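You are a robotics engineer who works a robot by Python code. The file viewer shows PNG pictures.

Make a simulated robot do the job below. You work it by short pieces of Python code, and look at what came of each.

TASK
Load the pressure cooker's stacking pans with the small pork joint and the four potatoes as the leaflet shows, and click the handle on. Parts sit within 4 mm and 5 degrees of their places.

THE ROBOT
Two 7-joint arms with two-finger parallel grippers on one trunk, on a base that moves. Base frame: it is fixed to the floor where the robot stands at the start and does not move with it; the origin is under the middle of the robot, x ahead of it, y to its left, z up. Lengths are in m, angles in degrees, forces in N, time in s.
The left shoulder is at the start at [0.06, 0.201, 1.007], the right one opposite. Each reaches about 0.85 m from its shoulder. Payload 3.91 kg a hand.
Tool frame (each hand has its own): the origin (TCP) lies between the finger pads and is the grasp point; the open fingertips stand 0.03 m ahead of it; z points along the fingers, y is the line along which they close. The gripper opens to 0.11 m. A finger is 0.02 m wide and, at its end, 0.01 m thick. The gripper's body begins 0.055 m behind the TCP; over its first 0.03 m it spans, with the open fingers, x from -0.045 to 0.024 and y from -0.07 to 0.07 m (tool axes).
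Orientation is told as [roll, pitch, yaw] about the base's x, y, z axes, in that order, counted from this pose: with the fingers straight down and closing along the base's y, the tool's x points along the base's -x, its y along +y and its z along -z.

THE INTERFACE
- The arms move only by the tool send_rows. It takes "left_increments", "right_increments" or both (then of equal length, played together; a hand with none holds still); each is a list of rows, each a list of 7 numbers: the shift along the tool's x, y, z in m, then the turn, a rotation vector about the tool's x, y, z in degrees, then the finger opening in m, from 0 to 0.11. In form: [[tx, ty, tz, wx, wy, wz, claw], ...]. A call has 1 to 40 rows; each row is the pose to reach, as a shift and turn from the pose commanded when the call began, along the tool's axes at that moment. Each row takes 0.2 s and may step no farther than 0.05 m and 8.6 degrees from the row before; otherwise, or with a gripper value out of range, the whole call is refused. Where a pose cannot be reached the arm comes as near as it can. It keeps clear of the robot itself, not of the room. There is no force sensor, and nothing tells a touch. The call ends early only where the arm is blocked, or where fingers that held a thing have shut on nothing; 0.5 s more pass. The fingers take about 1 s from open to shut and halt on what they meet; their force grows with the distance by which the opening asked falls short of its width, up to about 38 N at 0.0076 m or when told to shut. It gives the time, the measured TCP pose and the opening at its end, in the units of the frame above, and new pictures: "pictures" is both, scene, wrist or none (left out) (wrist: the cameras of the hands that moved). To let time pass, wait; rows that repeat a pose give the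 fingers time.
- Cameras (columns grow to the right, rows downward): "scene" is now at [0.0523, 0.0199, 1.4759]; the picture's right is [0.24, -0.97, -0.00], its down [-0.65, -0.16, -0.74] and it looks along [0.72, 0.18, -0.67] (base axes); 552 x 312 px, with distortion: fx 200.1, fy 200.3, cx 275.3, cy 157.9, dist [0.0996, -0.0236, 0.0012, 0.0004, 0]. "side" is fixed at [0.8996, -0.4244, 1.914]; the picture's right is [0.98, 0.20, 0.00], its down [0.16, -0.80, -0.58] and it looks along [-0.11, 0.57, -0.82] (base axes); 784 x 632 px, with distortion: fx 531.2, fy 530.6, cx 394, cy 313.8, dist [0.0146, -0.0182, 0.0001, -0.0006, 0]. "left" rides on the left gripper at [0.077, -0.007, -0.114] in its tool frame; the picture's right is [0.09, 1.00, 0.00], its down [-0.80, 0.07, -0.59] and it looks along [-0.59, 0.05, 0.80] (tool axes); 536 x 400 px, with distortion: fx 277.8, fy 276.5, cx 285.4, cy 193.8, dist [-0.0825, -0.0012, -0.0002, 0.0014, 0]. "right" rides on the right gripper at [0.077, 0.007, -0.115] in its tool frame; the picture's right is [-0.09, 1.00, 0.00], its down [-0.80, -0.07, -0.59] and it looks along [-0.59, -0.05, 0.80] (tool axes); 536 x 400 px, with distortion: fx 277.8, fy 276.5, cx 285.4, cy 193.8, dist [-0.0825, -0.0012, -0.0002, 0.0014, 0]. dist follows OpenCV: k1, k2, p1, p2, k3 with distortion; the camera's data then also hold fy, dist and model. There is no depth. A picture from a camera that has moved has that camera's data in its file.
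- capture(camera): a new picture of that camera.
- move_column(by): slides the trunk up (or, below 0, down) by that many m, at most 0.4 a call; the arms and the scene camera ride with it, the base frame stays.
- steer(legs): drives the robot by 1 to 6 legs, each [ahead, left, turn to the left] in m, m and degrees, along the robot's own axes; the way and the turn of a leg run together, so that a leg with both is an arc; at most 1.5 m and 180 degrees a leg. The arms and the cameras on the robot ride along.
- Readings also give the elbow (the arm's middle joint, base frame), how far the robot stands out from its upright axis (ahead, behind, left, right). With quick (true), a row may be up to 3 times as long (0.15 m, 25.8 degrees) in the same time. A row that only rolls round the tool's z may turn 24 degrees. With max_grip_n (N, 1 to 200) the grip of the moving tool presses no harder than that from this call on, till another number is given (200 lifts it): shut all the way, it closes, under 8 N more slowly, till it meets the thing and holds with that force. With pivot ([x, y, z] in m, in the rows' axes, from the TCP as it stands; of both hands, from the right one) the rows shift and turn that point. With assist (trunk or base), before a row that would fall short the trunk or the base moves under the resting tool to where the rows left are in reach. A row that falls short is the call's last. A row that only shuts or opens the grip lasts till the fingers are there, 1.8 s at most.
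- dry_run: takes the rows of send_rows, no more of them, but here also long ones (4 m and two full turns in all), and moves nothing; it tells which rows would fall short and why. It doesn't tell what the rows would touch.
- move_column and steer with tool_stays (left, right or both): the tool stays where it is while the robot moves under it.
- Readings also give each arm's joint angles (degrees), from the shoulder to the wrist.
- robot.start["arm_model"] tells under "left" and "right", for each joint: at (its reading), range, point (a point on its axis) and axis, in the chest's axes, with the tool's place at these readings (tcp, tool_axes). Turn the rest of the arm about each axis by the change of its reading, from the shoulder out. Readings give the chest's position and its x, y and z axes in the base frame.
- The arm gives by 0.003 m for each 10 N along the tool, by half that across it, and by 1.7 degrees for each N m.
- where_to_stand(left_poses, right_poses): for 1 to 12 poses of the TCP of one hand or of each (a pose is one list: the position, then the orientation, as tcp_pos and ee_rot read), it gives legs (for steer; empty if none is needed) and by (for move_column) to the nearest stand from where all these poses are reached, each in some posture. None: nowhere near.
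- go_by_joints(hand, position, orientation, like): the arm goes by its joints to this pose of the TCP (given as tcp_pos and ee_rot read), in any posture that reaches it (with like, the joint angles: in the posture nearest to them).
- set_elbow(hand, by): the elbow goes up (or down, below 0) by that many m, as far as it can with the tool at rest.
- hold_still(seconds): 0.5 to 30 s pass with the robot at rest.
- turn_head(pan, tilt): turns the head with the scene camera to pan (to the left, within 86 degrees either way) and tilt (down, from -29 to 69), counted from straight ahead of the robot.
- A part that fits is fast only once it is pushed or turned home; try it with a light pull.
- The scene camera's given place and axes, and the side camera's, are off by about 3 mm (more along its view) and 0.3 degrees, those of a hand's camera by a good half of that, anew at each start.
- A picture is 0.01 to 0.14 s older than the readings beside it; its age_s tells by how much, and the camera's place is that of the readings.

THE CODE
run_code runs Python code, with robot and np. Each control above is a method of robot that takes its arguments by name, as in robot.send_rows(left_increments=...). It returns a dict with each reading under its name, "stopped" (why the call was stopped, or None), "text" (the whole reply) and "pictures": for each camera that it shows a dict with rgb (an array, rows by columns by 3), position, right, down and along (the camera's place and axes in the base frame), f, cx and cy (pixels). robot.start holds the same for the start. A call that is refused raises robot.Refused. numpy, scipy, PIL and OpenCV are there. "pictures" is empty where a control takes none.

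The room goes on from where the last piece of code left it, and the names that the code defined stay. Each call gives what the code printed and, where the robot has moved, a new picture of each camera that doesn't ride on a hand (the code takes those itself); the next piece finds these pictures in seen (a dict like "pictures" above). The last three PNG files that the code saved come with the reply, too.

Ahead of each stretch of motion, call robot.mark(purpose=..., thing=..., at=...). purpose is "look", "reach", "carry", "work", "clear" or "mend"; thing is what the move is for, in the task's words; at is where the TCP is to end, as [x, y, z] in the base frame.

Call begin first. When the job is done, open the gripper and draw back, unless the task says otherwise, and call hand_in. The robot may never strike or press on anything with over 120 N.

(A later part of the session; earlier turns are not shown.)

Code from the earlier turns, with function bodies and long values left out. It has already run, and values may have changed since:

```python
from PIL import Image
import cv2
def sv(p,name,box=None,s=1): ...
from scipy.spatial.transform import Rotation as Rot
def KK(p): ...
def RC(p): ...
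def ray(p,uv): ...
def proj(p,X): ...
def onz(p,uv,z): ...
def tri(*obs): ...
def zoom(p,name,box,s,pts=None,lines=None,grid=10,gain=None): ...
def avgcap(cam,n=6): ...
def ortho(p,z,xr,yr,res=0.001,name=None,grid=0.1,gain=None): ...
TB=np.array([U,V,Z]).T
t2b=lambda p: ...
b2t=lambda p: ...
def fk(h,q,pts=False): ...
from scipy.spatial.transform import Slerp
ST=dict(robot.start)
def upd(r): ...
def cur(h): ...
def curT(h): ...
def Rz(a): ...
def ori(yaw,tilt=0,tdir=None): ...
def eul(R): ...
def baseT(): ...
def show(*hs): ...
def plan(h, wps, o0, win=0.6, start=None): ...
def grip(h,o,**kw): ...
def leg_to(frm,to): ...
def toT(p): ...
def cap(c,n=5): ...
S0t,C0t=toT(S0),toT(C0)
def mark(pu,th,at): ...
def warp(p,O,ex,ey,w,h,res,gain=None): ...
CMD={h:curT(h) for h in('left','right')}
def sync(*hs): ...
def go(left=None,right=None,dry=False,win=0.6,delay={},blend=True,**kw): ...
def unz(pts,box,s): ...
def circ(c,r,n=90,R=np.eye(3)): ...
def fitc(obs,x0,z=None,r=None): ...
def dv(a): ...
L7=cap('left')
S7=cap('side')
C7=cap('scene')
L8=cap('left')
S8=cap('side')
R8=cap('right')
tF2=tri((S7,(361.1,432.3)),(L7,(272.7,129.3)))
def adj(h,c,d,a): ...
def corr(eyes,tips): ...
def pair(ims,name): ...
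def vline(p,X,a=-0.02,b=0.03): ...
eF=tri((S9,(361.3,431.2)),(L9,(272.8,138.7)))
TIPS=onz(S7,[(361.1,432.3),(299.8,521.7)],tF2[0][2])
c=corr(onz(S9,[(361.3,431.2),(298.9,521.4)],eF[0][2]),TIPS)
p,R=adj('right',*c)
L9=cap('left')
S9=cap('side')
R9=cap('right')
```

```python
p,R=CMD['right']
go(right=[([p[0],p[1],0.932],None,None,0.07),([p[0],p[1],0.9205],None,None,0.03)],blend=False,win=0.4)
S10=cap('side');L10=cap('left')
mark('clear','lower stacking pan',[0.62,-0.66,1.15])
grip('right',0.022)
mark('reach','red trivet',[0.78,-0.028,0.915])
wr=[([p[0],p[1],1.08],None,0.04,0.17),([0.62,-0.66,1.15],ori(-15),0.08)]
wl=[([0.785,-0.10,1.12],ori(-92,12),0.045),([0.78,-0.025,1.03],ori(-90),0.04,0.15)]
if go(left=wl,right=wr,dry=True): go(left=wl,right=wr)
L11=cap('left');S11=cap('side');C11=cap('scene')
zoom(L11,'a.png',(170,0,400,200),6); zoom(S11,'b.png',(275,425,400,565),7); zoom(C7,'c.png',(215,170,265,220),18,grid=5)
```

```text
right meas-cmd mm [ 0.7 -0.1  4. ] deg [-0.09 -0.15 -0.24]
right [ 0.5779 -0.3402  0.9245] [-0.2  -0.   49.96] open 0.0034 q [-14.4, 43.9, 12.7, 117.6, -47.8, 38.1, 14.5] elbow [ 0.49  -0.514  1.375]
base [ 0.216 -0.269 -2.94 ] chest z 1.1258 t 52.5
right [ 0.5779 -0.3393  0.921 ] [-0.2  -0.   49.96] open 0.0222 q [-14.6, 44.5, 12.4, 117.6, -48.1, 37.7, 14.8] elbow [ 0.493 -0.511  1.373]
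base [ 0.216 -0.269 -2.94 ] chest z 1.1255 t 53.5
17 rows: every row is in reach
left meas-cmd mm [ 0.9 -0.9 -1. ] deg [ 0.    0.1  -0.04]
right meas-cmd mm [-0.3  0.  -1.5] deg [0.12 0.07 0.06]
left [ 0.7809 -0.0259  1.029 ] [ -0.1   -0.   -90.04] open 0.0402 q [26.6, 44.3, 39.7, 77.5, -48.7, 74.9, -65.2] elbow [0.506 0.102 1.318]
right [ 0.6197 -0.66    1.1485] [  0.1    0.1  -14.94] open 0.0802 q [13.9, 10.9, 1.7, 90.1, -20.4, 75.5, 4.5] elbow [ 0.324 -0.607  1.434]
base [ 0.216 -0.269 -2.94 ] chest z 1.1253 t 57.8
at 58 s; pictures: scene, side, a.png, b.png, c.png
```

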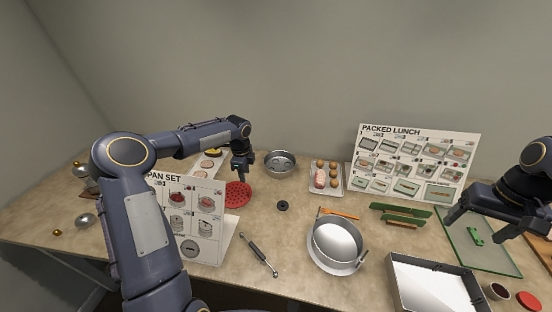

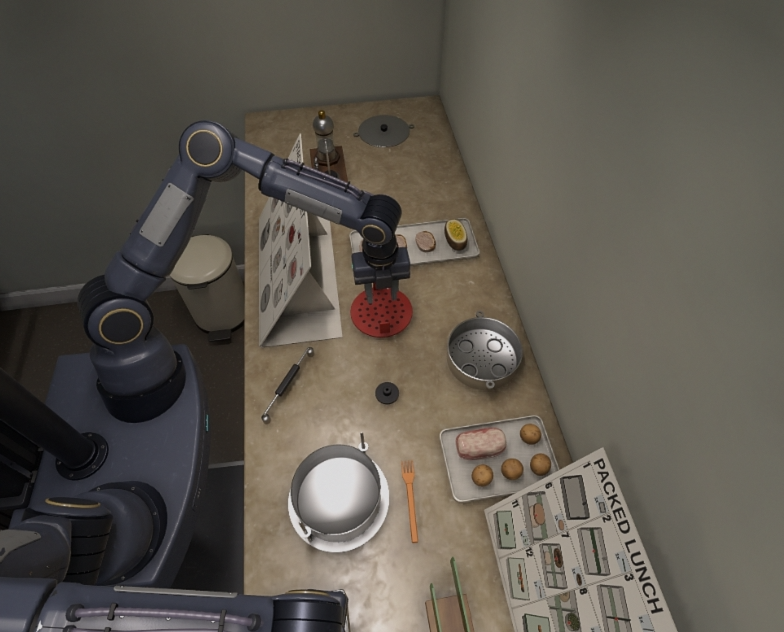

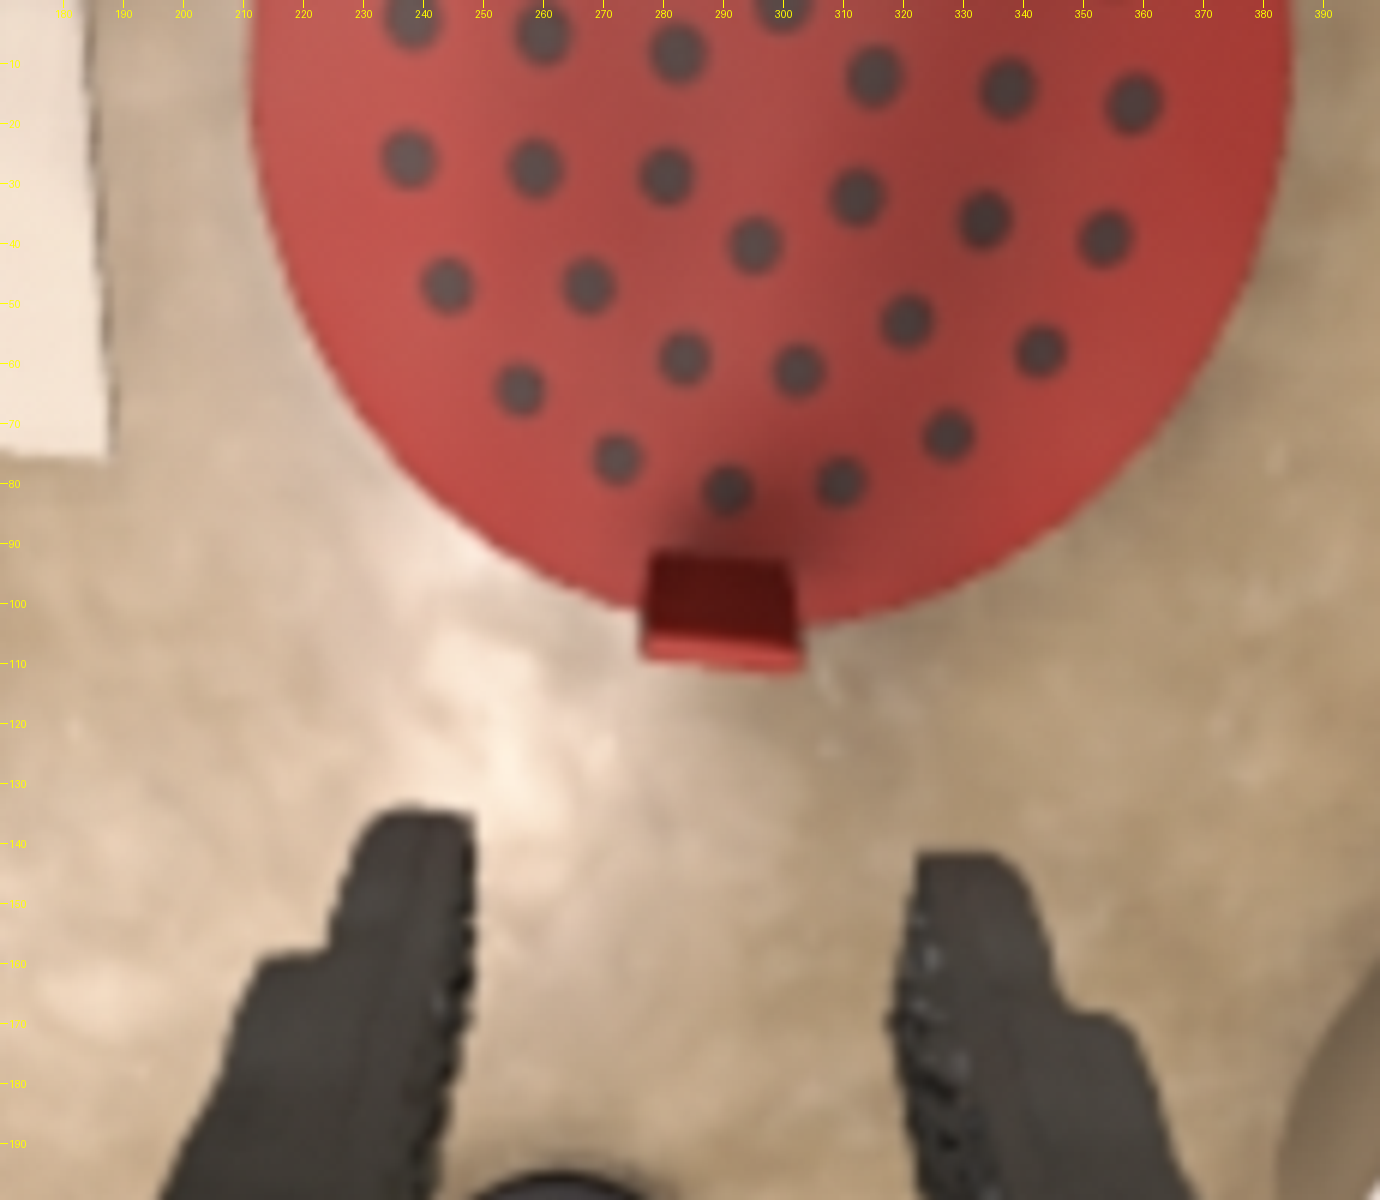

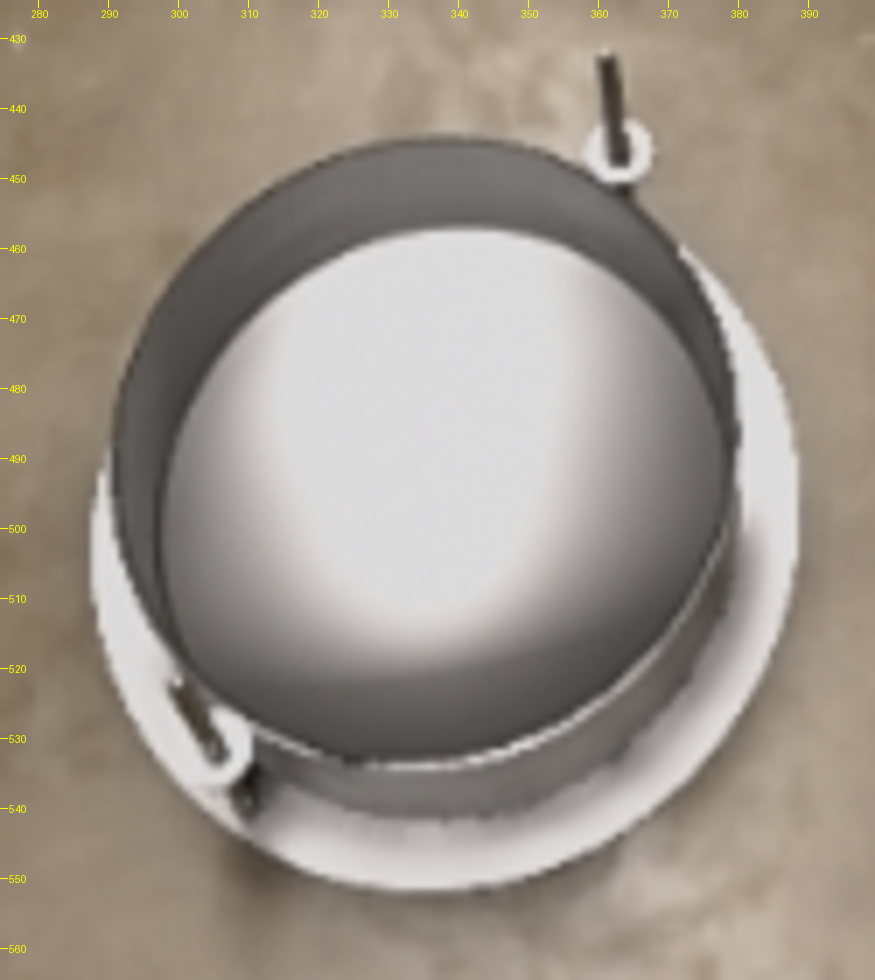

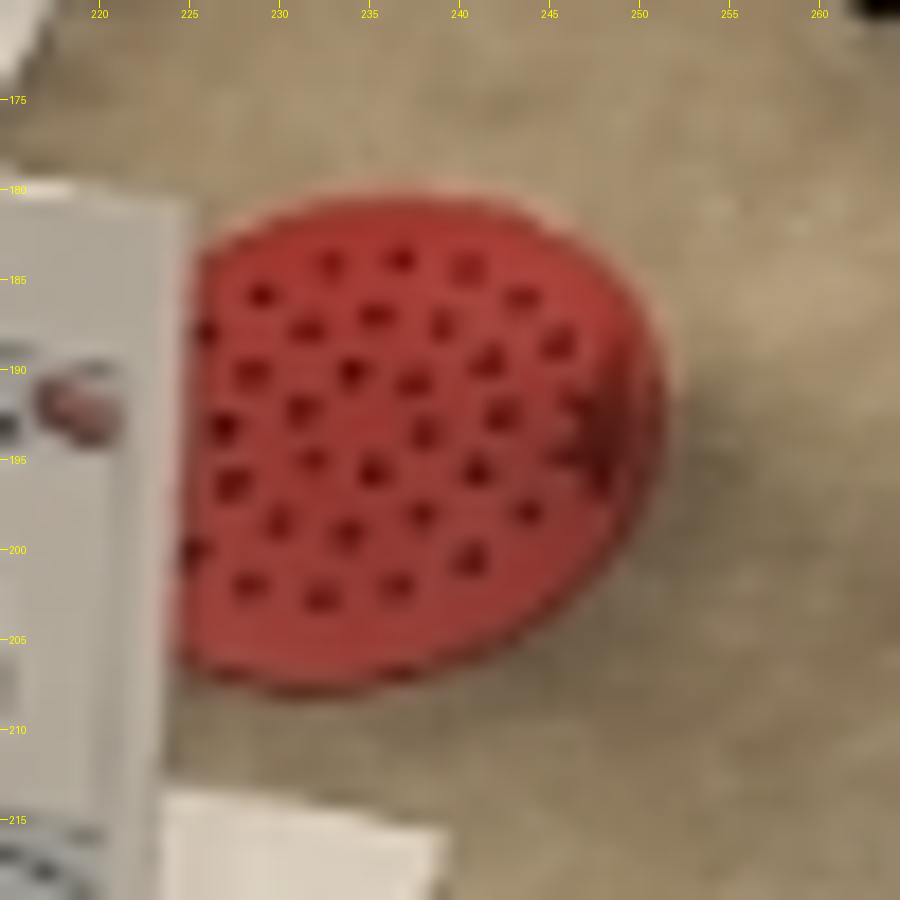

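```python
hl=unz([(755,245),(1133,103),(1105,238),(1040,351),(408,159),(448,286),(520,390),(617,460),(413,20)],(170,0),6)
hs=unz([(507,549),(756,491),(738,562),(690,627),(247,551),(288,617),(354,667),(439,695),(238,478)],(340,270),12)
for a,b in zip(hl,hs): print(*tri((L11,a),(S0t,b)))
hc=unz([(423,432),(402,260),(322,600)],(215,170),18)
for i,j in((0,0),(1,1),(8,2)): print('3',*tri((L11,hl[i]),(S0t,hs[i]),(C7,hc[j])))
edL=unz([(250,80),(290,280),(400,470),(560,585),(880,615),(1050,535),(1180,410),(1270,230),(1294,60)],(170,0),6)
edS=unz([(124,500),(180,340),(330,230),(560,197),(750,275),(850,390),(874,510),(820,665),(690,762),(490,801),(300,755),(170,640)],(340,270),12)
for z in(.869,.872,.875): print(fitc([(L11,edL)],[.78,.03,z,.074],z=z),fitc([(S0t,edS)],[.78,.03,z,.074],z=z))
print('tab foot',onz(L11,unz([(651,552),(791,562)],(170,0),6),.872))
print('tab top',tri((L11,unz((640,657),(170,0),6)),(S0t,unz((479,652),(340,270),12))),tri((L11,unz((805,672),(170,0),6)),(S0t,unz((598,637),(340,270),12))))
for z in(.90,.905,.91): print(onz(L11,unz([(642,631),(802,645),(640,657),(805,672)],(170,0),6),z)[:,:2].ravel())
h=onz(L11,hl[[1,8]],.872); print(h,np.degrees(np.arctan2(*(h[0]-h[1])[[1,0]])))
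h=onz(S0t,hs[[1,8]],.872); print(h,np.degrees(np.arctan2(*(h[0]-h[1])[[1,0]])))
def toTool(p,pose):
    t,R=pose; q=dict(p); q['position']=R.T@(p['position']-t)
    for k in('right','down','along'): q[k]=R.T@p[k]
    return q
LT=toTool(L11,curT('left')); print(LT['position'])
for uv in unz([(470,812),(370,812),(328,945),(260,958),(160,1195),(917,850),(1020,860),(1065,1005),(1130,1018),(1198,1195)],(170,0),6):
    d=ray(LT,uv)[0]; print((LT['position']+d*(0.01-LT['position'][0])/d[0]).round(4))
```

```text
[0.7833 0.0187 0.866 ] [array([-1.4, -0.2]), array([ 0.5, -0.1])]
[0.8395 0.0424 0.8423] [array([-2.9,  0. ]), array([ 1. , -0.4])]
[0.8352 0.0226 0.8473] [array([-5.9, -0. ]), array([ 2.1, -0.8])]
[0.8247 0.0053 0.8524] [array([-8.3, -0.3]), array([ 3.1, -1. ])]
[0.7315 0.0264 0.8658] [array([-1.2, -0.4]), array([0.5, 0.1])]
[0.7376 0.0092 0.8657] [array([-1.3, -0.3]), array([0.5, 0. ])]
[ 0.7491 -0.0051  0.8662] [array([-1.3, -0.3]), array([0.5, 0. ])]
[ 0.7648 -0.0145  0.8665] [array([-1.3, -0.3]), array([ 0.5, -0. ])]
[0.7319 0.0447 0.8657] [array([-1.3, -0.5]), array([0.5, 0.1])]
3 [0.7842 0.0172 0.8717] [array([-0.4,  2.6]), array([ 1. , -0.9]), array([-0.3,  0.6])]
3 [0.8395 0.04   0.8593] [array([0.5, 4.1]), array([ 1.3, -3.6]), array([0.5, 1.7])]
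3 [0.734  0.0363 0.8714] [array([ 0.1, 10.8]), array([1.7, 1.3]), array([-2.9,  0.1])]
(array([0.7852, 0.035 , 0.869 , 0.0749]), np.float64(0.29)) (array([0.7827, 0.0316, 0.869 , 0.0754]), np.float64(0.67))
(array([0.7851, 0.0352, 0.872 , 0.0741]), np.float64(0.29)) (array([0.7824, 0.0295, 0.872 , 0.0752]), np.float64(0.67))
(array([0.785 , 0.0353, 0.875 , 0.0733]), np.float64(0.28)) (array([0.7821, 0.0273, 0.875 , 0.075 ]), np.float64(0.67))
tab foot [[ 0.7727 -0.0272  0.872 ]
 [ 0.7953 -0.0268  0.872 ]]
tab top (array([ 0.7711, -0.0325,  0.9066]), [array([-1.4, -0.2]), array([ 0.6, -0. ])]) (array([ 0.7946, -0.0326,  0.9067]), [array([-2.1, -0.3]), array([ 0.8, -0.1])])
[ 0.7723 -0.0309  0.7962 -0.0309  0.7723 -0.0349  0.7971 -0.035 ]
[ 0.7724 -0.0292  0.7957 -0.0292  0.7724 -0.0332  0.7966 -0.0332]
[ 0.7724 -0.0276  0.7952 -0.0275  0.7724 -0.0314  0.7962 -0.0315]
[[0.8355 0.0436 0.872 ]
 [0.734  0.0446 0.872 ]] -0.5579609448366956
[[0.833  0.0208 0.872 ]
 [0.7306 0.0405 0.872 ]] -10.875031332401944
[ 0.0767 -0.0076 -0.1145]
[ 0.01   -0.0227  0.029 ]
[ 0.01   -0.0318  0.0273]
[ 0.01   -0.0311  0.0021]
[ 0.01   -0.0359 -0.0007]
[ 0.01   -0.0358 -0.0313]
[0.01   0.0192 0.0288]
[0.01   0.0291 0.0286]
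[0.01   0.0285 0.0018]
[0.01   0.0337 0.0006]
[ 0.01    0.0335 -0.0231]
at 58 s; pictures: none, as the robot has not moved
```

```python
def chestT(): return b2t(ST['chest position']),TB.T@np.array(ST['chest axes']).T
def fkT(h,q,ch=None):
    c,Rc=ch or chestT(); T,R,Ps=fk(h,q,True); return c+Rc@T,Rc@R,c+Ps@Rc.T
def track(h,q,p,R,ch=None,n=25):
    q=np.array(q,float); p0,R00,_=fkT(h,q,ch); sl=Slerp([0,1],Rot.from_matrix([R00,R]))
    for s in np.linspace(0,1,n)[1:]:
        pt=p0+(np.array(p)-p0)*s; Rt=sl(s).as_matrix()
        for it in range(2):
            a,Ra,_=fkT(h,q,ch); J=np.zeros((6,7))
            for i in range(7):
                dq=q.copy();dq[i]+=.01;b,Rb,_=fkT(h,dq,ch);J[:3,i]=(b-a)/.01;J[3:,i]=Rot.from_matrix(Rb@Ra.T).as_rotvec()/.01
            er=np.r_[pt-a,Rot.from_matrix(Rt@Ra.T).as_rotvec()]
            q+=J.T@np.linalg.solve(J@J.T+1e-9*np.eye(6),er)
    return q
def leafgap(Ps):
    seg=np.vstack([np.linspace(Ps[1],Ps[3],30),np.linspace(Ps[3],Ps[5],30)])
    top=np.c_[np.full(44,.641),np.linspace(-.025,.41,44),np.full(44,1.126)]
    return np.linalg.norm(seg[:,None]-top,axis=2).min()
print(track('left',[29.4,39.5,58,85.7,-24.4,69.5,-62.7],[0.78,-0.025,1.03],ori(-90)))
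print(track('right',[-14.1,28.2,13.0,111.3,-30.2,54.4,43.3],[0.606,-0.3665,0.915],ori(.7)))
q=track('left',ST['left_joint angles'],[0.785,-0.026,0.917],ori(-90.5)); Ps=fkT('left',q)[2]; print(q,Ps[3],leafgap(Ps))
Ps=fkT('left',ST['left_joint angles'])[2]; print(leafgap(Ps))
ax=np.linspace(Ps[3],Ps[5],6)
zoom(S11,'a.png',(160,100,420,340),4,lines=[proj(S11,circ(a,0.04,R=RC(S11))) for a in ax])
```

```text
[ 26.919   44.1289  39.8885  77.596  -48.7443  74.8278 -65.4639]
[-15.0401  44.3954   5.123  113.9177 -40.9483  35.7937  51.9234]
[ 28.1524  54.7182  34.5361  79.5711 -55.8207  62.9251 -62.5053] [0.5396 0.1043 1.2639] 0.0686930919767827
0.14382497542184122
at 58 s; pictures: a.png
```

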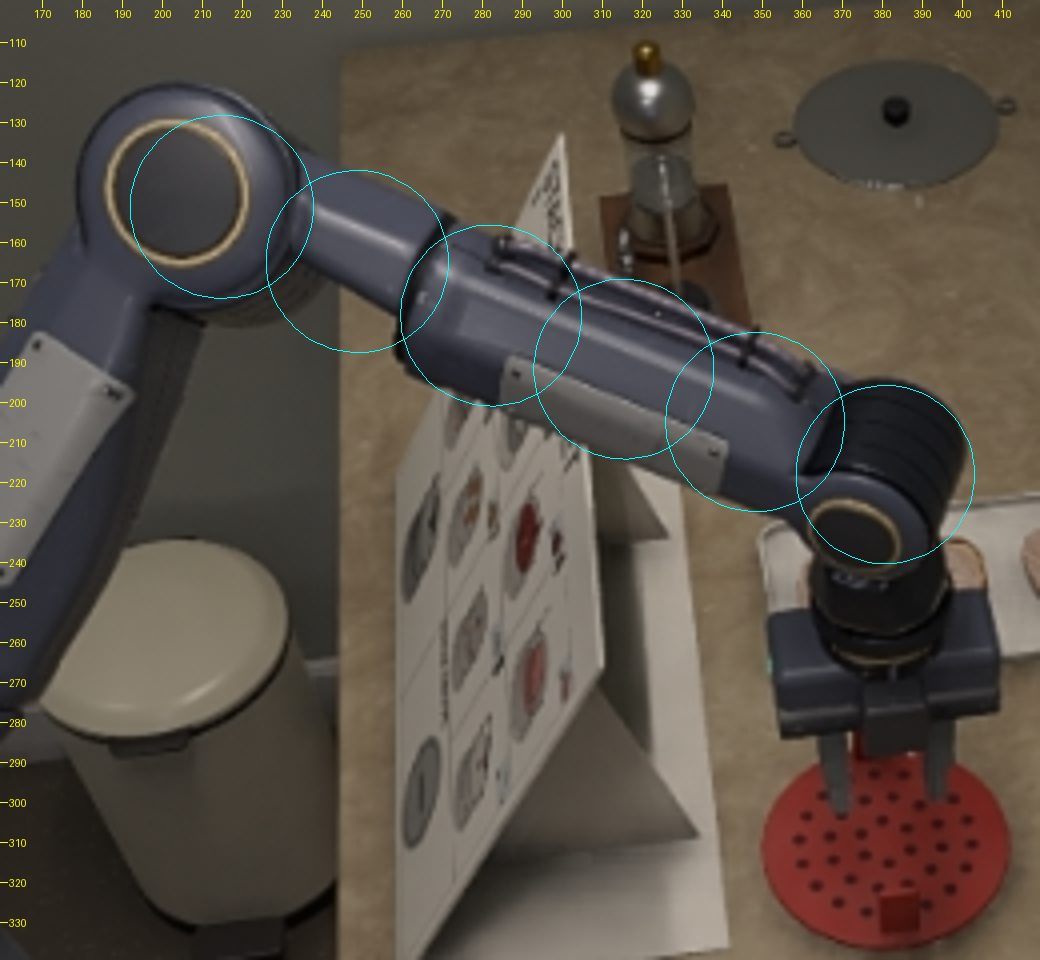

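```python
go(left=[([0.7847,-0.026,0.98],ori(-90.5),0.04,0.13),([0.7847,-0.026,0.917],None,0.035,0.09)])
grip('left',0.0); gT=CMD['left']
L12=cap('left')
PC=np.array([0.638,-0.3935,0]); psi=49.35
t=PC+0.0605*dv(psi-90)
mark('carry','red trivet',t+[0,0,.928])
w=[([0.79,-0.035,1.03],None,None,0.15),([0.775,-0.16,1.10],ori(-75)),(t+[0,0,1.10],ori(psi-90)),(t+[0,0,1.0],None,None,0.1)]
if ST['left_opening']>0.018 and go(left=w,dry=True): go(left=w)
L13=cap('left');S13=cap('side')
pair([zoom(L12,None,(100,0,480,240),2,grid=20),zoom(L13,None,(100,0,480,240),2,grid=20)],'a.png'); zoom(S13,'b.png',(275,425,400,565),7)
```

```text
left meas-cmd mm [-2.  -1.8 -1.1] deg [-0.1  -0.1   0.06]
left [ 0.7827 -0.0278  0.9159] [  0.1   -0.1  -90.44] open 0.0344 q [28.2, 54.5, 34.6, 80.3, -56.1, 62.6, -61.8] elbow [0.537 0.105 1.266]
base [ 0.216 -0.269 -2.94 ] chest z 1.1255 t 59.9
left [ 0.7831 -0.0274  0.9163] [  0.    -0.1  -90.44] open 0.023 q [28.2, 54.5, 34.7, 80.2, -56.1, 62.7, -61.9] elbow [0.537 0.105 1.266]
base [ 0.216 -0.269 -2.94 ] chest z 1.1255 t 60.7
23 rows: every row is in reach
left meas-cmd mm [0.8 1.6 0.9] deg [ 0.02 -0.28 -0.29]
left [ 0.6847 -0.4313  1.0009] [  0.2   -0.2  -40.94] open 0.023 q [-24.7, 65.5, 29.5, 67.7, -44.4, 72.2, 25.4] elbow [ 0.56  -0.156  1.3  ]
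base [ 0.216 -0.269 -2.94 ] chest z 1.1251 t 66.4
at 66 s; pictures: scene, side, a.png, b.png
```

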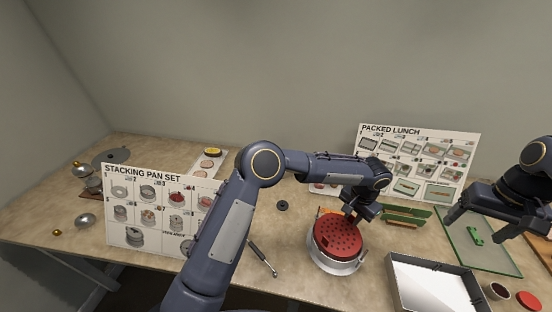

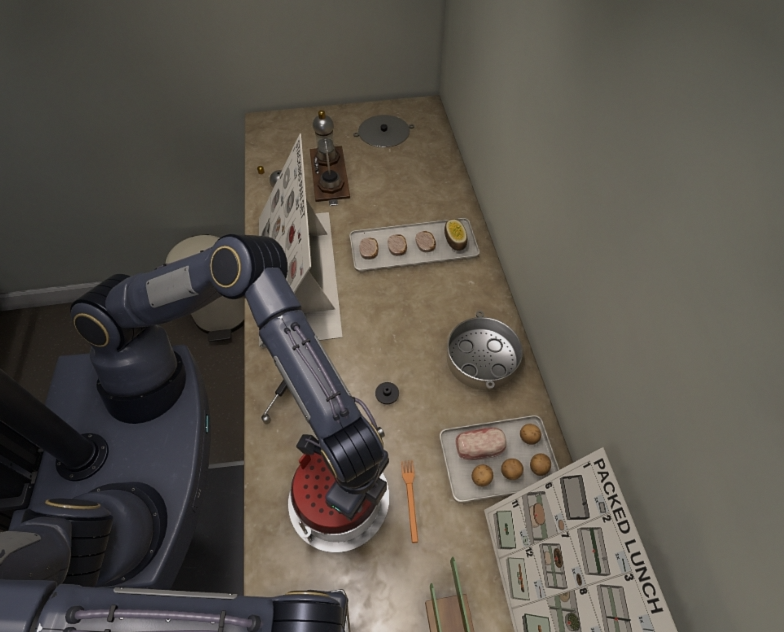

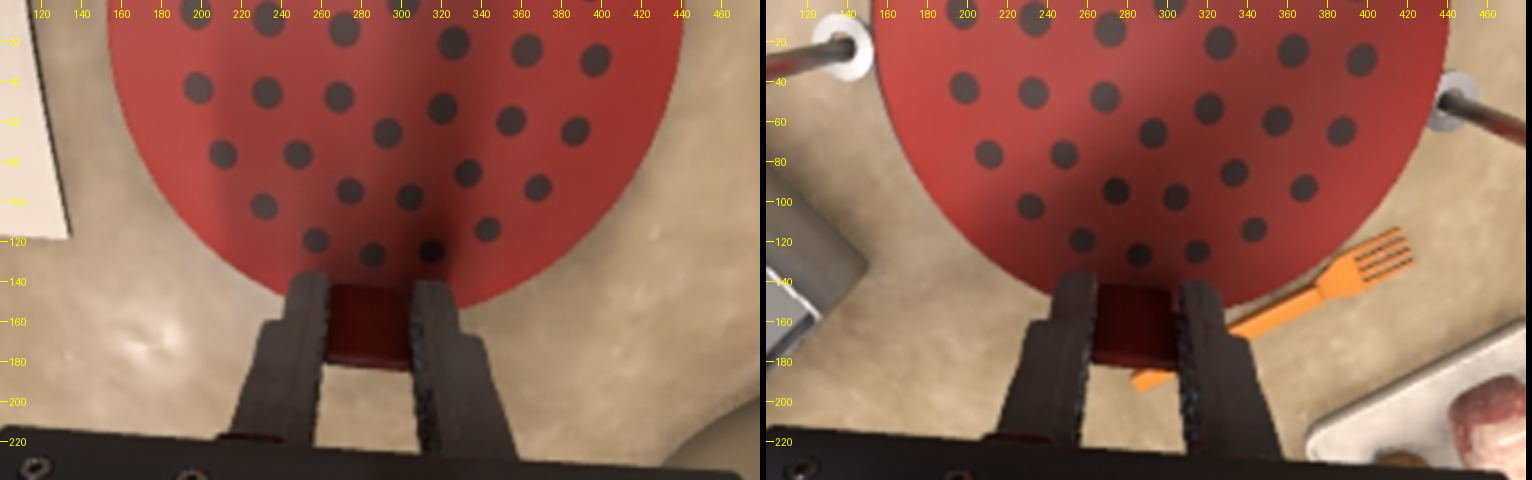

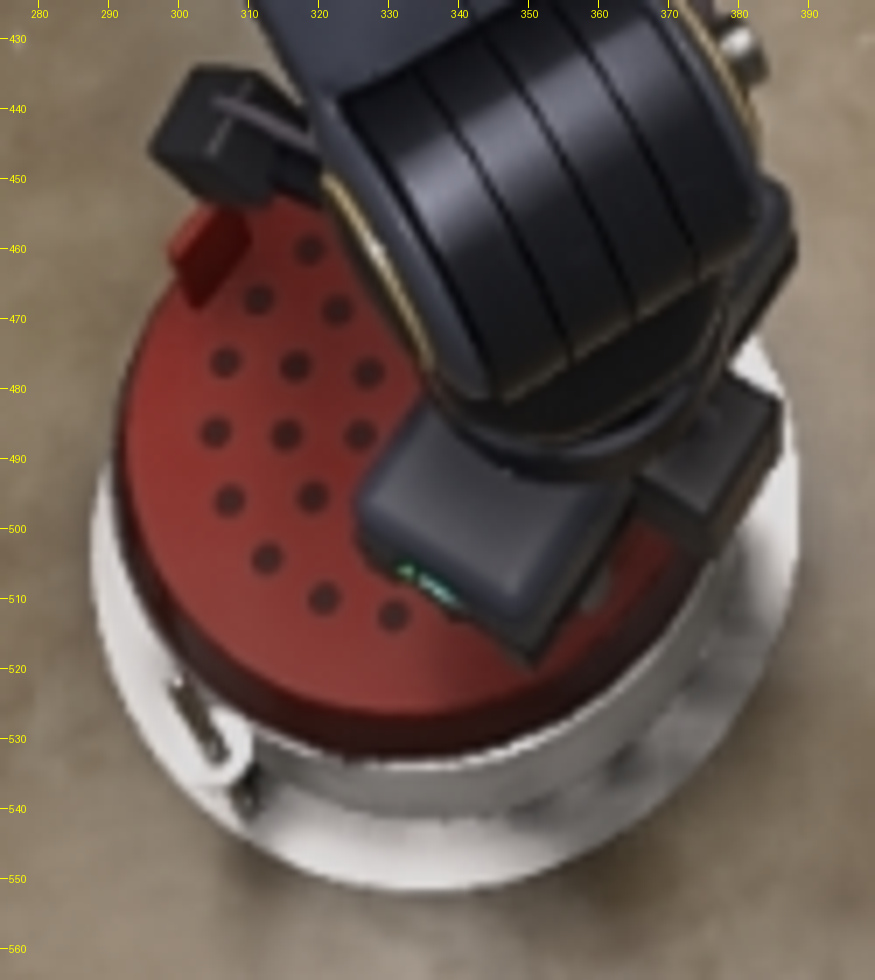

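```python
def red_edge(p,c,r,a0=0,a1=360,n=72,dr=0.006):
    out=[];A=p['rgb'].astype(np.float32); red=(A[...,0]-A[...,1])/(A[...,0]+A[...,1]+40)
    for a in np.linspace(a0,a1,n):
        rs=np.linspace(r-dr,r+dr,49); uv=proj(p,np.array(c)+rs[:,None]*dv(a))
        if uv.min()<1 or uv[:,0].max()>red.shape[1]-2 or uv[:,1].max()>red.shape[0]-2: continue
        v=cv2.remap(red,uv[:,0][None].astype(np.float32),uv[:,1][None].astype(np.float32),cv2.INTER_LINEAR)[0]
        if v[:6].mean()<0.24 or v[-6:].mean()>0.15: continue
        th=(v[:6].mean()+v[-6:].mean())/2; out.append(uv[np.argmax(v<th)])
    return np.array(out)
for z in(.951,.953,.955):
    ed=red_edge(L13,PC+[0,0,z],.075); print(len(ed),fitc([(L13,ed)],[*PC[:2],z,.075],z=z))
for z in(.930,.932,.934):
    e=onz(L13,[(137,22.8),(442.5,49.8)],z); print(z,e.mean(0),np.linalg.norm(e[1]-e[0]),np.degrees(np.arctan2(*(e[1]-e[0])[[1,0]])))
es=unz([(170,283),(135,360),(126,440),(145,540),(200,632),(290,695),(390,714),(480,702),(600,640),(660,570)],(275,425),7)
for z in(.949,.951,.953): print(fitc([(S13,es)],[*PC[:2],z,.075],z=z))
print(TIPS.mean(0))
```

```text
26 (array([ 0.6386, -0.3913,  0.951 ,  0.0757]), np.float64(0.15))
25 (array([ 0.6383, -0.3913,  0.953 ,  0.0747]), np.float64(0.13))
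25 (array([ 0.6379, -0.3911,  0.955 ,  0.0739]), np.float64(0.13))
0.93 [ 0.6388 -0.3931  0.93  ] 0.18645634913728484 49.32297723040131
0.932 [ 0.6386 -0.393   0.932 ] 0.1844373307383972 49.32297723040131
0.934 [ 0.6384 -0.393   0.934 ] 0.18241831233950942 49.322977230401285
(array([ 0.6365, -0.393 ,  0.949 ,  0.0756]), np.float64(0.28))
(array([ 0.6366, -0.3937,  0.951 ,  0.0755]), np.float64(0.28))
(array([ 0.6367, -0.3944,  0.953 ,  0.0753]), np.float64(0.28))
[ 0.6366 -0.3946  0.9976]
at 66 s; pictures: none, as the robot has not moved
```

```python
p,R=CMD['left']; p=p+[0.0002,-0.0014,0]
go(left=[(p+[0,0,-0.006],Rz(0.1)@R,None,0.03),([p[0],p[1],0.938],None,None,0.07),([p[0],p[1],0.9285],None,None,0.03)],blend=False,win=0.4)
L14=cap('left');S14=cap('side')
zoom(L14,'a.png',(20,0,536,240),3,grid=20); zoom(S14,'b.png',(275,425,400,565),6)
```

```text
left meas-cmd mm [0.3 1.1 2.7] deg [ 0.15 -0.05  0.2 ]
left [ 0.6847 -0.4326  0.9312] [  0.2    0.   -40.44] open 0.023 q [-23.1, 72.2, 27.6, 68.8, -48.2, 65.2, 27.6] elbow [ 0.576 -0.17   1.263]
base [ 0.216 -0.269 -2.94 ] chest z 1.1256 t 68.5
at 69 s; pictures: scene, side, a.png, b.png
```

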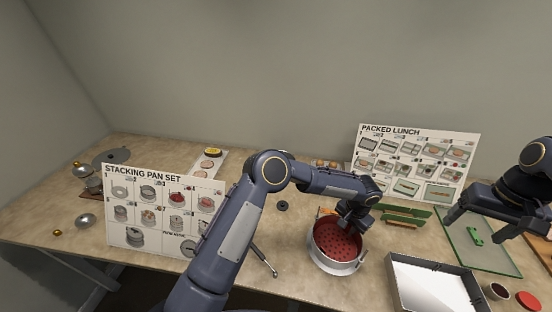

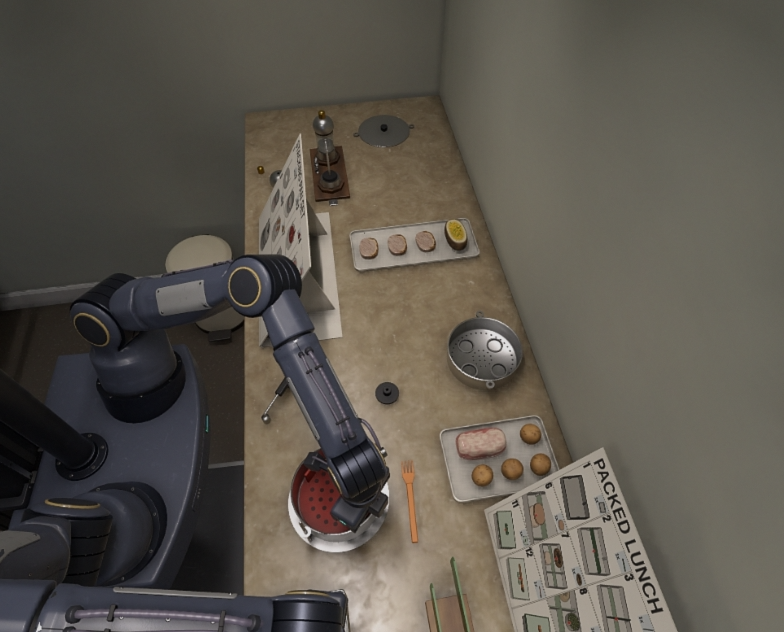

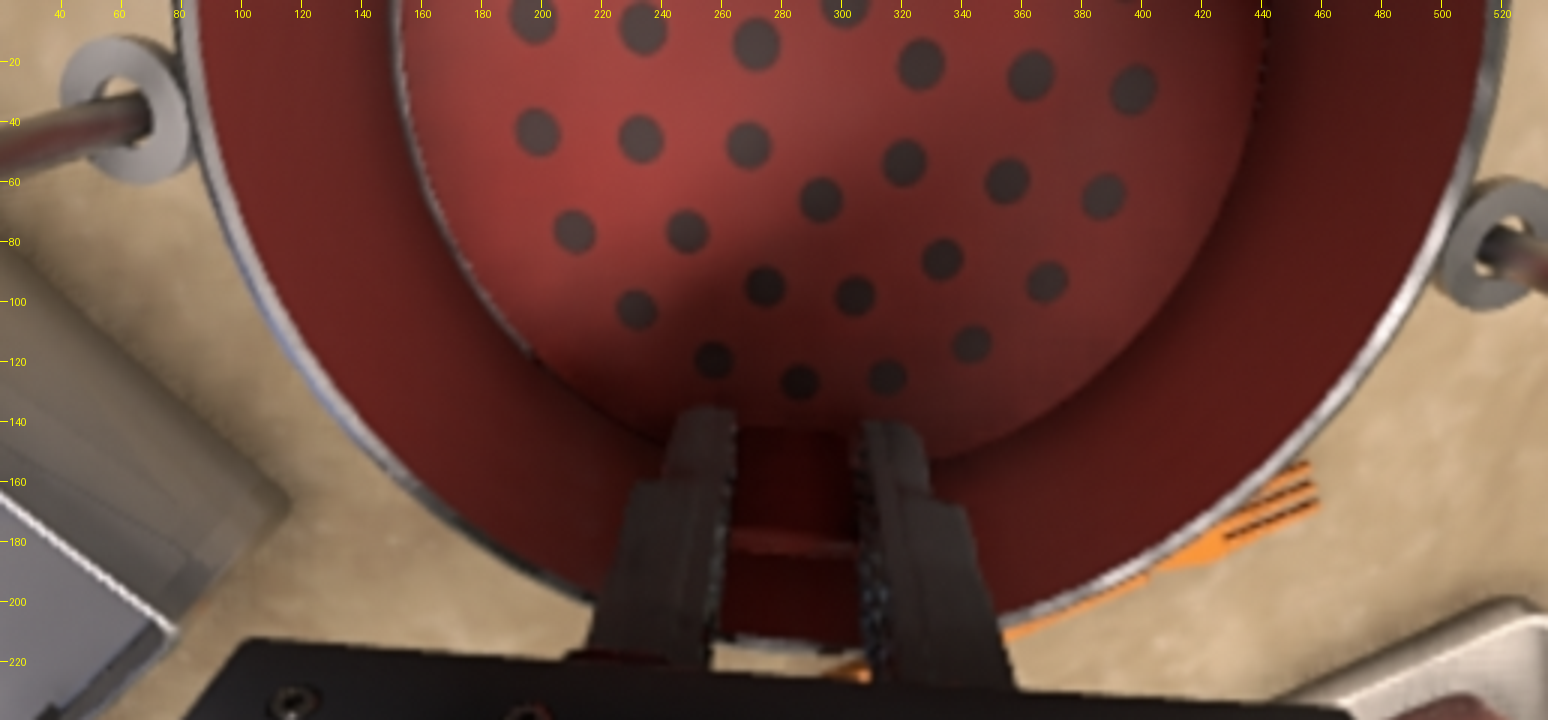

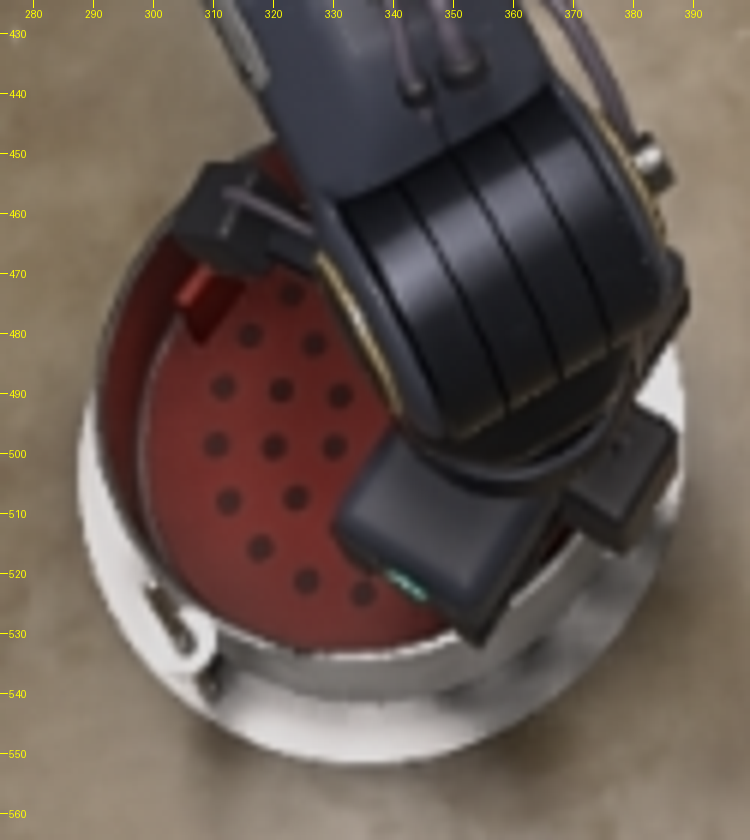

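```python
mark('clear','red trivet',[0.647,-0.08,1.26])
grip('left',0.029)
p,R=CMD['left']
w=[([p[0],p[1],0.99],None,None,0.1),([p[0],p[1],1.10],None,0.045),([0.647,-0.08,1.26],ori(-10),0.06)]
if go(left=w,dry=True): go(left=w)
S15=cap('side');C15=cap('scene')
mark('reach','small pork joint',[0.931,-0.336,0.91])
b=baseT(); m=np.array([0.20,-0.035,8.]); W2=np.array([0.241,-0.033,20.])
upd(robot.steer(legs=[leg_to(b,m),leg_to(m,W2)])); sync(); show()
R16=cap('right');S16=cap('side');C16=cap('scene')
zoom(S15,'a.png',(275,425,400,565),7); zoom(R16,'b.png',(100,60,480,240),4,grid=20); zoom(S0t,'c.png',(435,410,565,505),10)
```

```text
left [ 0.6849 -0.4322  0.9286] [  0.2    0.1  -40.44] open 0.0291 q [-23.1, 72.3, 27.6, 68.7, -48.2, 65.2, 27.6] elbow [ 0.579 -0.168  1.265]
base [ 0.2159 -0.2691 -2.94  ] chest z 1.1255 t 69.3
19 rows: every row is in reach
left meas-cmd mm [-1.4  1.6  1.5] deg [ 0.06 -0.21  0.16]
left [ 0.6456 -0.0784  1.2615] [ 0.1  -0.2  -9.84] open 0.0604 q [6.4, 11.7, 28.4, 80.8, -24.2, 96.0, 13.7] elbow [0.36  0.043 1.434]
base [ 0.216 -0.269 -2.94 ] chest z 1.1252 t 74.1
left [0.5548 0.317  1.2625] [-0.1  -0.4  13.56] open 0.0604 q [6.4, 11.5, 28.4, 80.9, -24.2, 96.0, 13.7] elbow [0.243 0.317 1.434]
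right [ 0.7647 -0.2229  1.1486] [0.1  0.2  8.66] open 0.0802 q [13.9, 10.8, 1.8, 90.1, -20.4, 75.7, 4.5] elbow [ 0.47  -0.293  1.435]
base [ 0.2433 -0.0284 21.06  ] chest z 1.1245 t 76.8
at 77 s; pictures: scene, side, a.png, b.png, c.png
```

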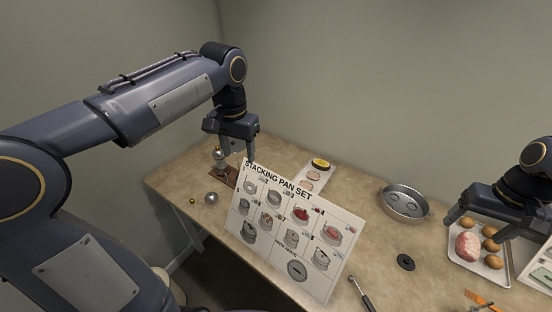

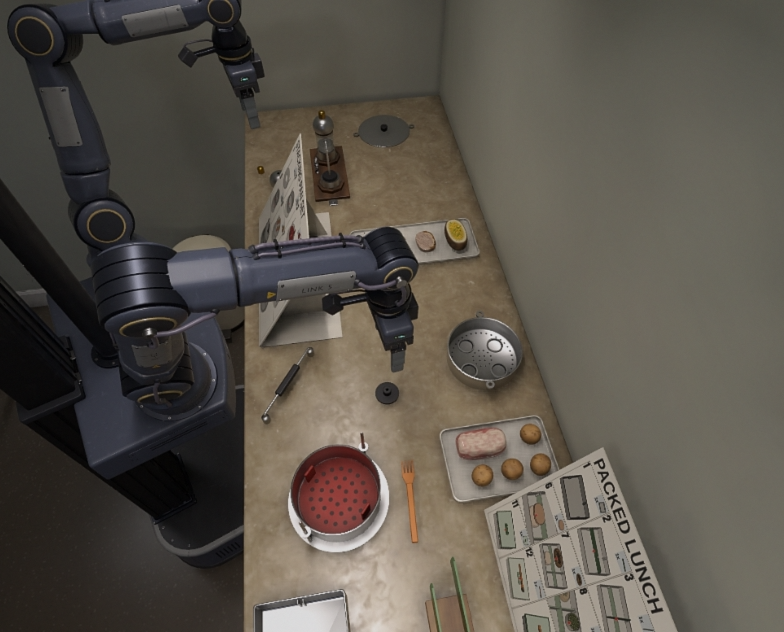

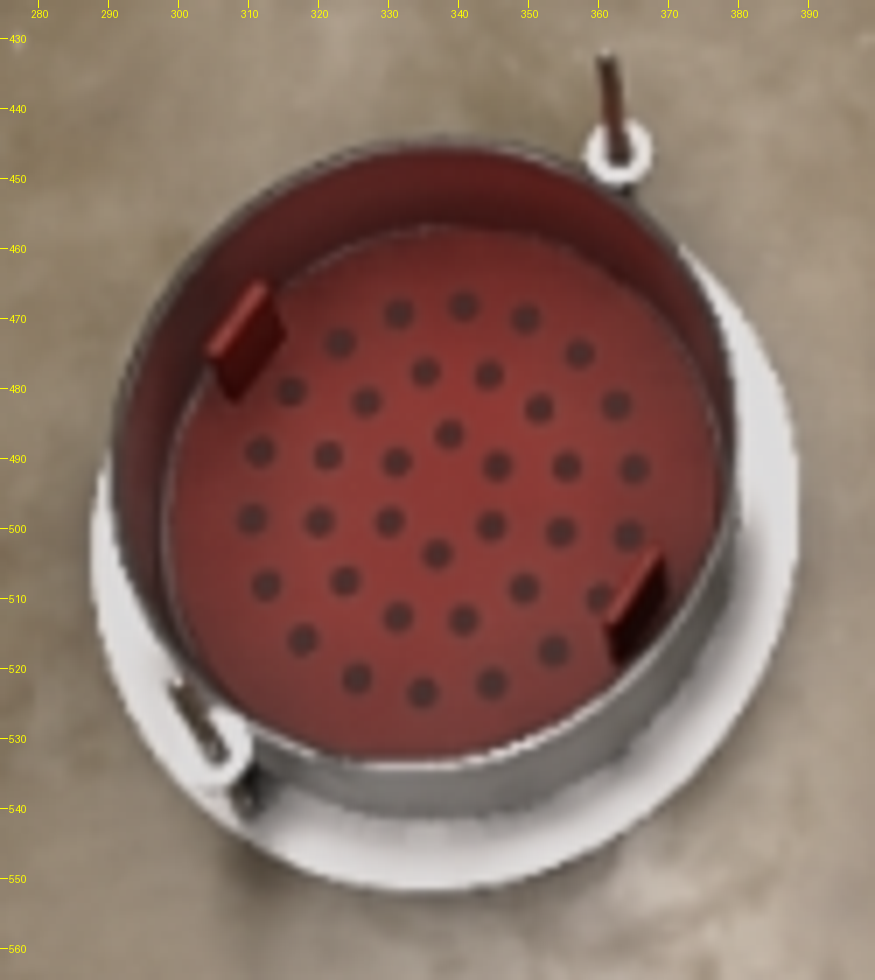

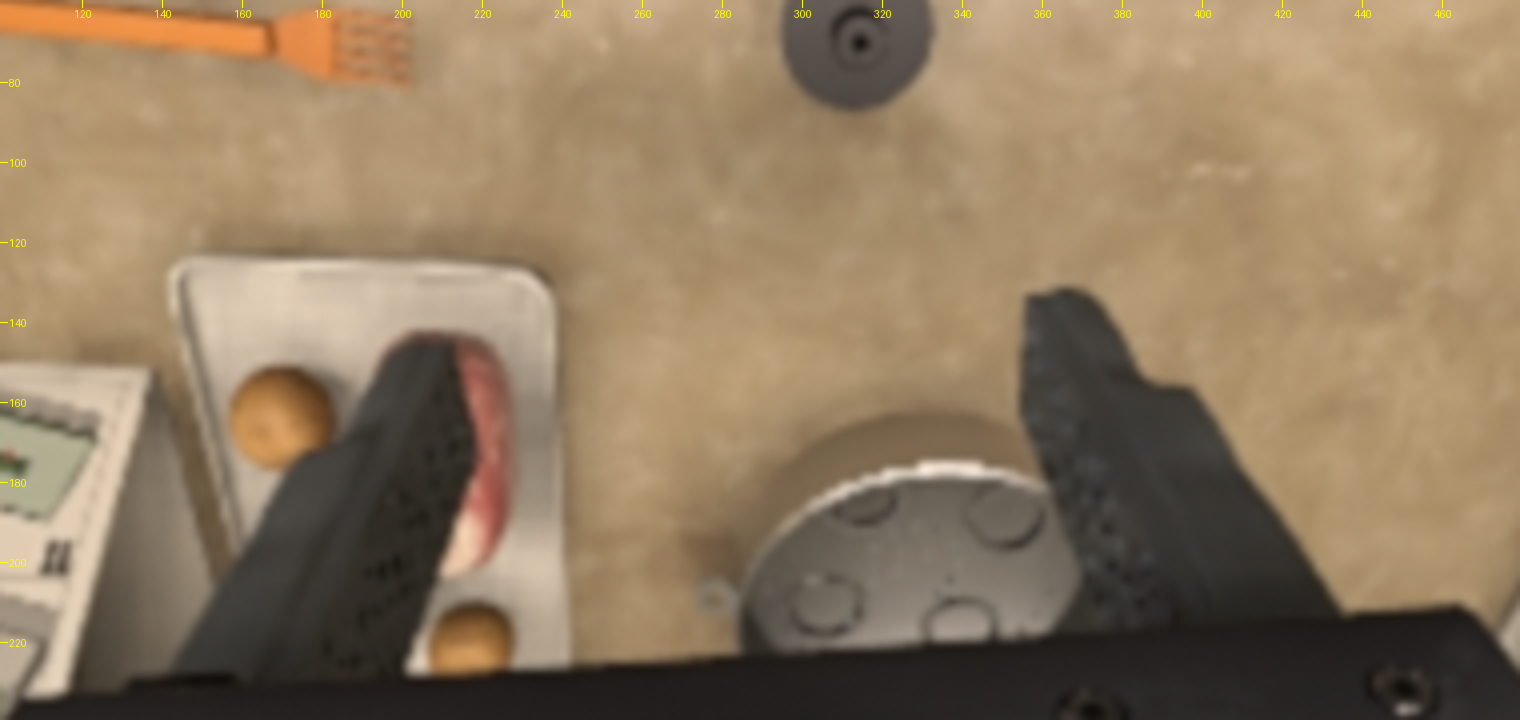

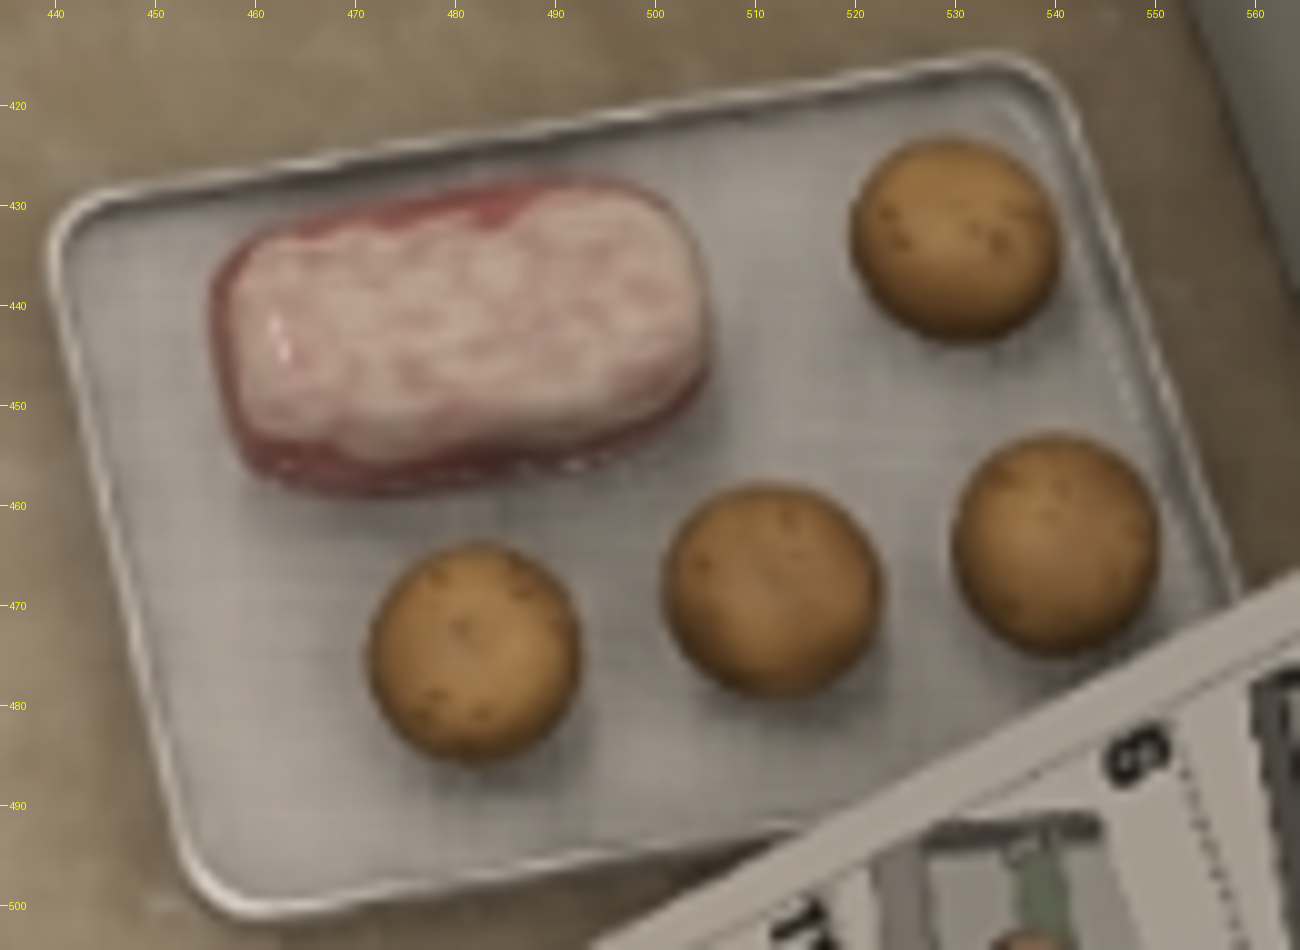

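```python
tb=onz(S15,unz([(237,318),(634,587)],(275,425),7),0.918); print('tabs',tb.mean(0),np.degrees(np.arctan2(*(tb[0]-tb[1])[[1,0]])))
print('trivet centre',onz(S15,unz([(450,434),(498,466),(492,525),(437,554),(389,521),(397,462)],(275,425),7),0.880).mean(0))
print('lunch leaflet',tri((S0t,(485.5,509.5)),(C0t,(342.3,128.6)),(R16,(136.8,151.7))),tri((S0t,(604.5,449)),(C0t,(345,66.7))))
go(right=[([0.925,-0.336,1.03],ori(1),0.08)])
R17=cap('right'); zoom(R17,'a.png',(130,0,400,230),5)
```

```text
tabs [ 0.6368 -0.3943  0.918 ] 138.03603081133133
trivet centre [ 0.6368 -0.3946  0.88  ]
lunch leaflet (array([ 0.9121, -0.4614,  0.8645]), [array([-0.3, -0.3]), array([0.2, 0.2]), array([0.1, 0.8])]) (array([ 1.062 , -0.4651,  1.1265]), [array([ 0.1, -0.3]), array([0.1, 0.1])])
right meas-cmd mm [ 1.2 -2.5  2.3] deg [ 0.1  -0.1  -0.04]
right [ 0.9262 -0.3385  1.0323] [ 0.1  -0.1   0.96] open 0.0802 q [28.7, 43.4, -3.1, 51.3, -15.4, 75.1, -8.4] elbow [ 0.623 -0.302  1.316]
base [ 0.2433 -0.0284 21.06  ] chest z 1.1246 t 79.6
at 80 s; pictures: scene, side, a.png
```

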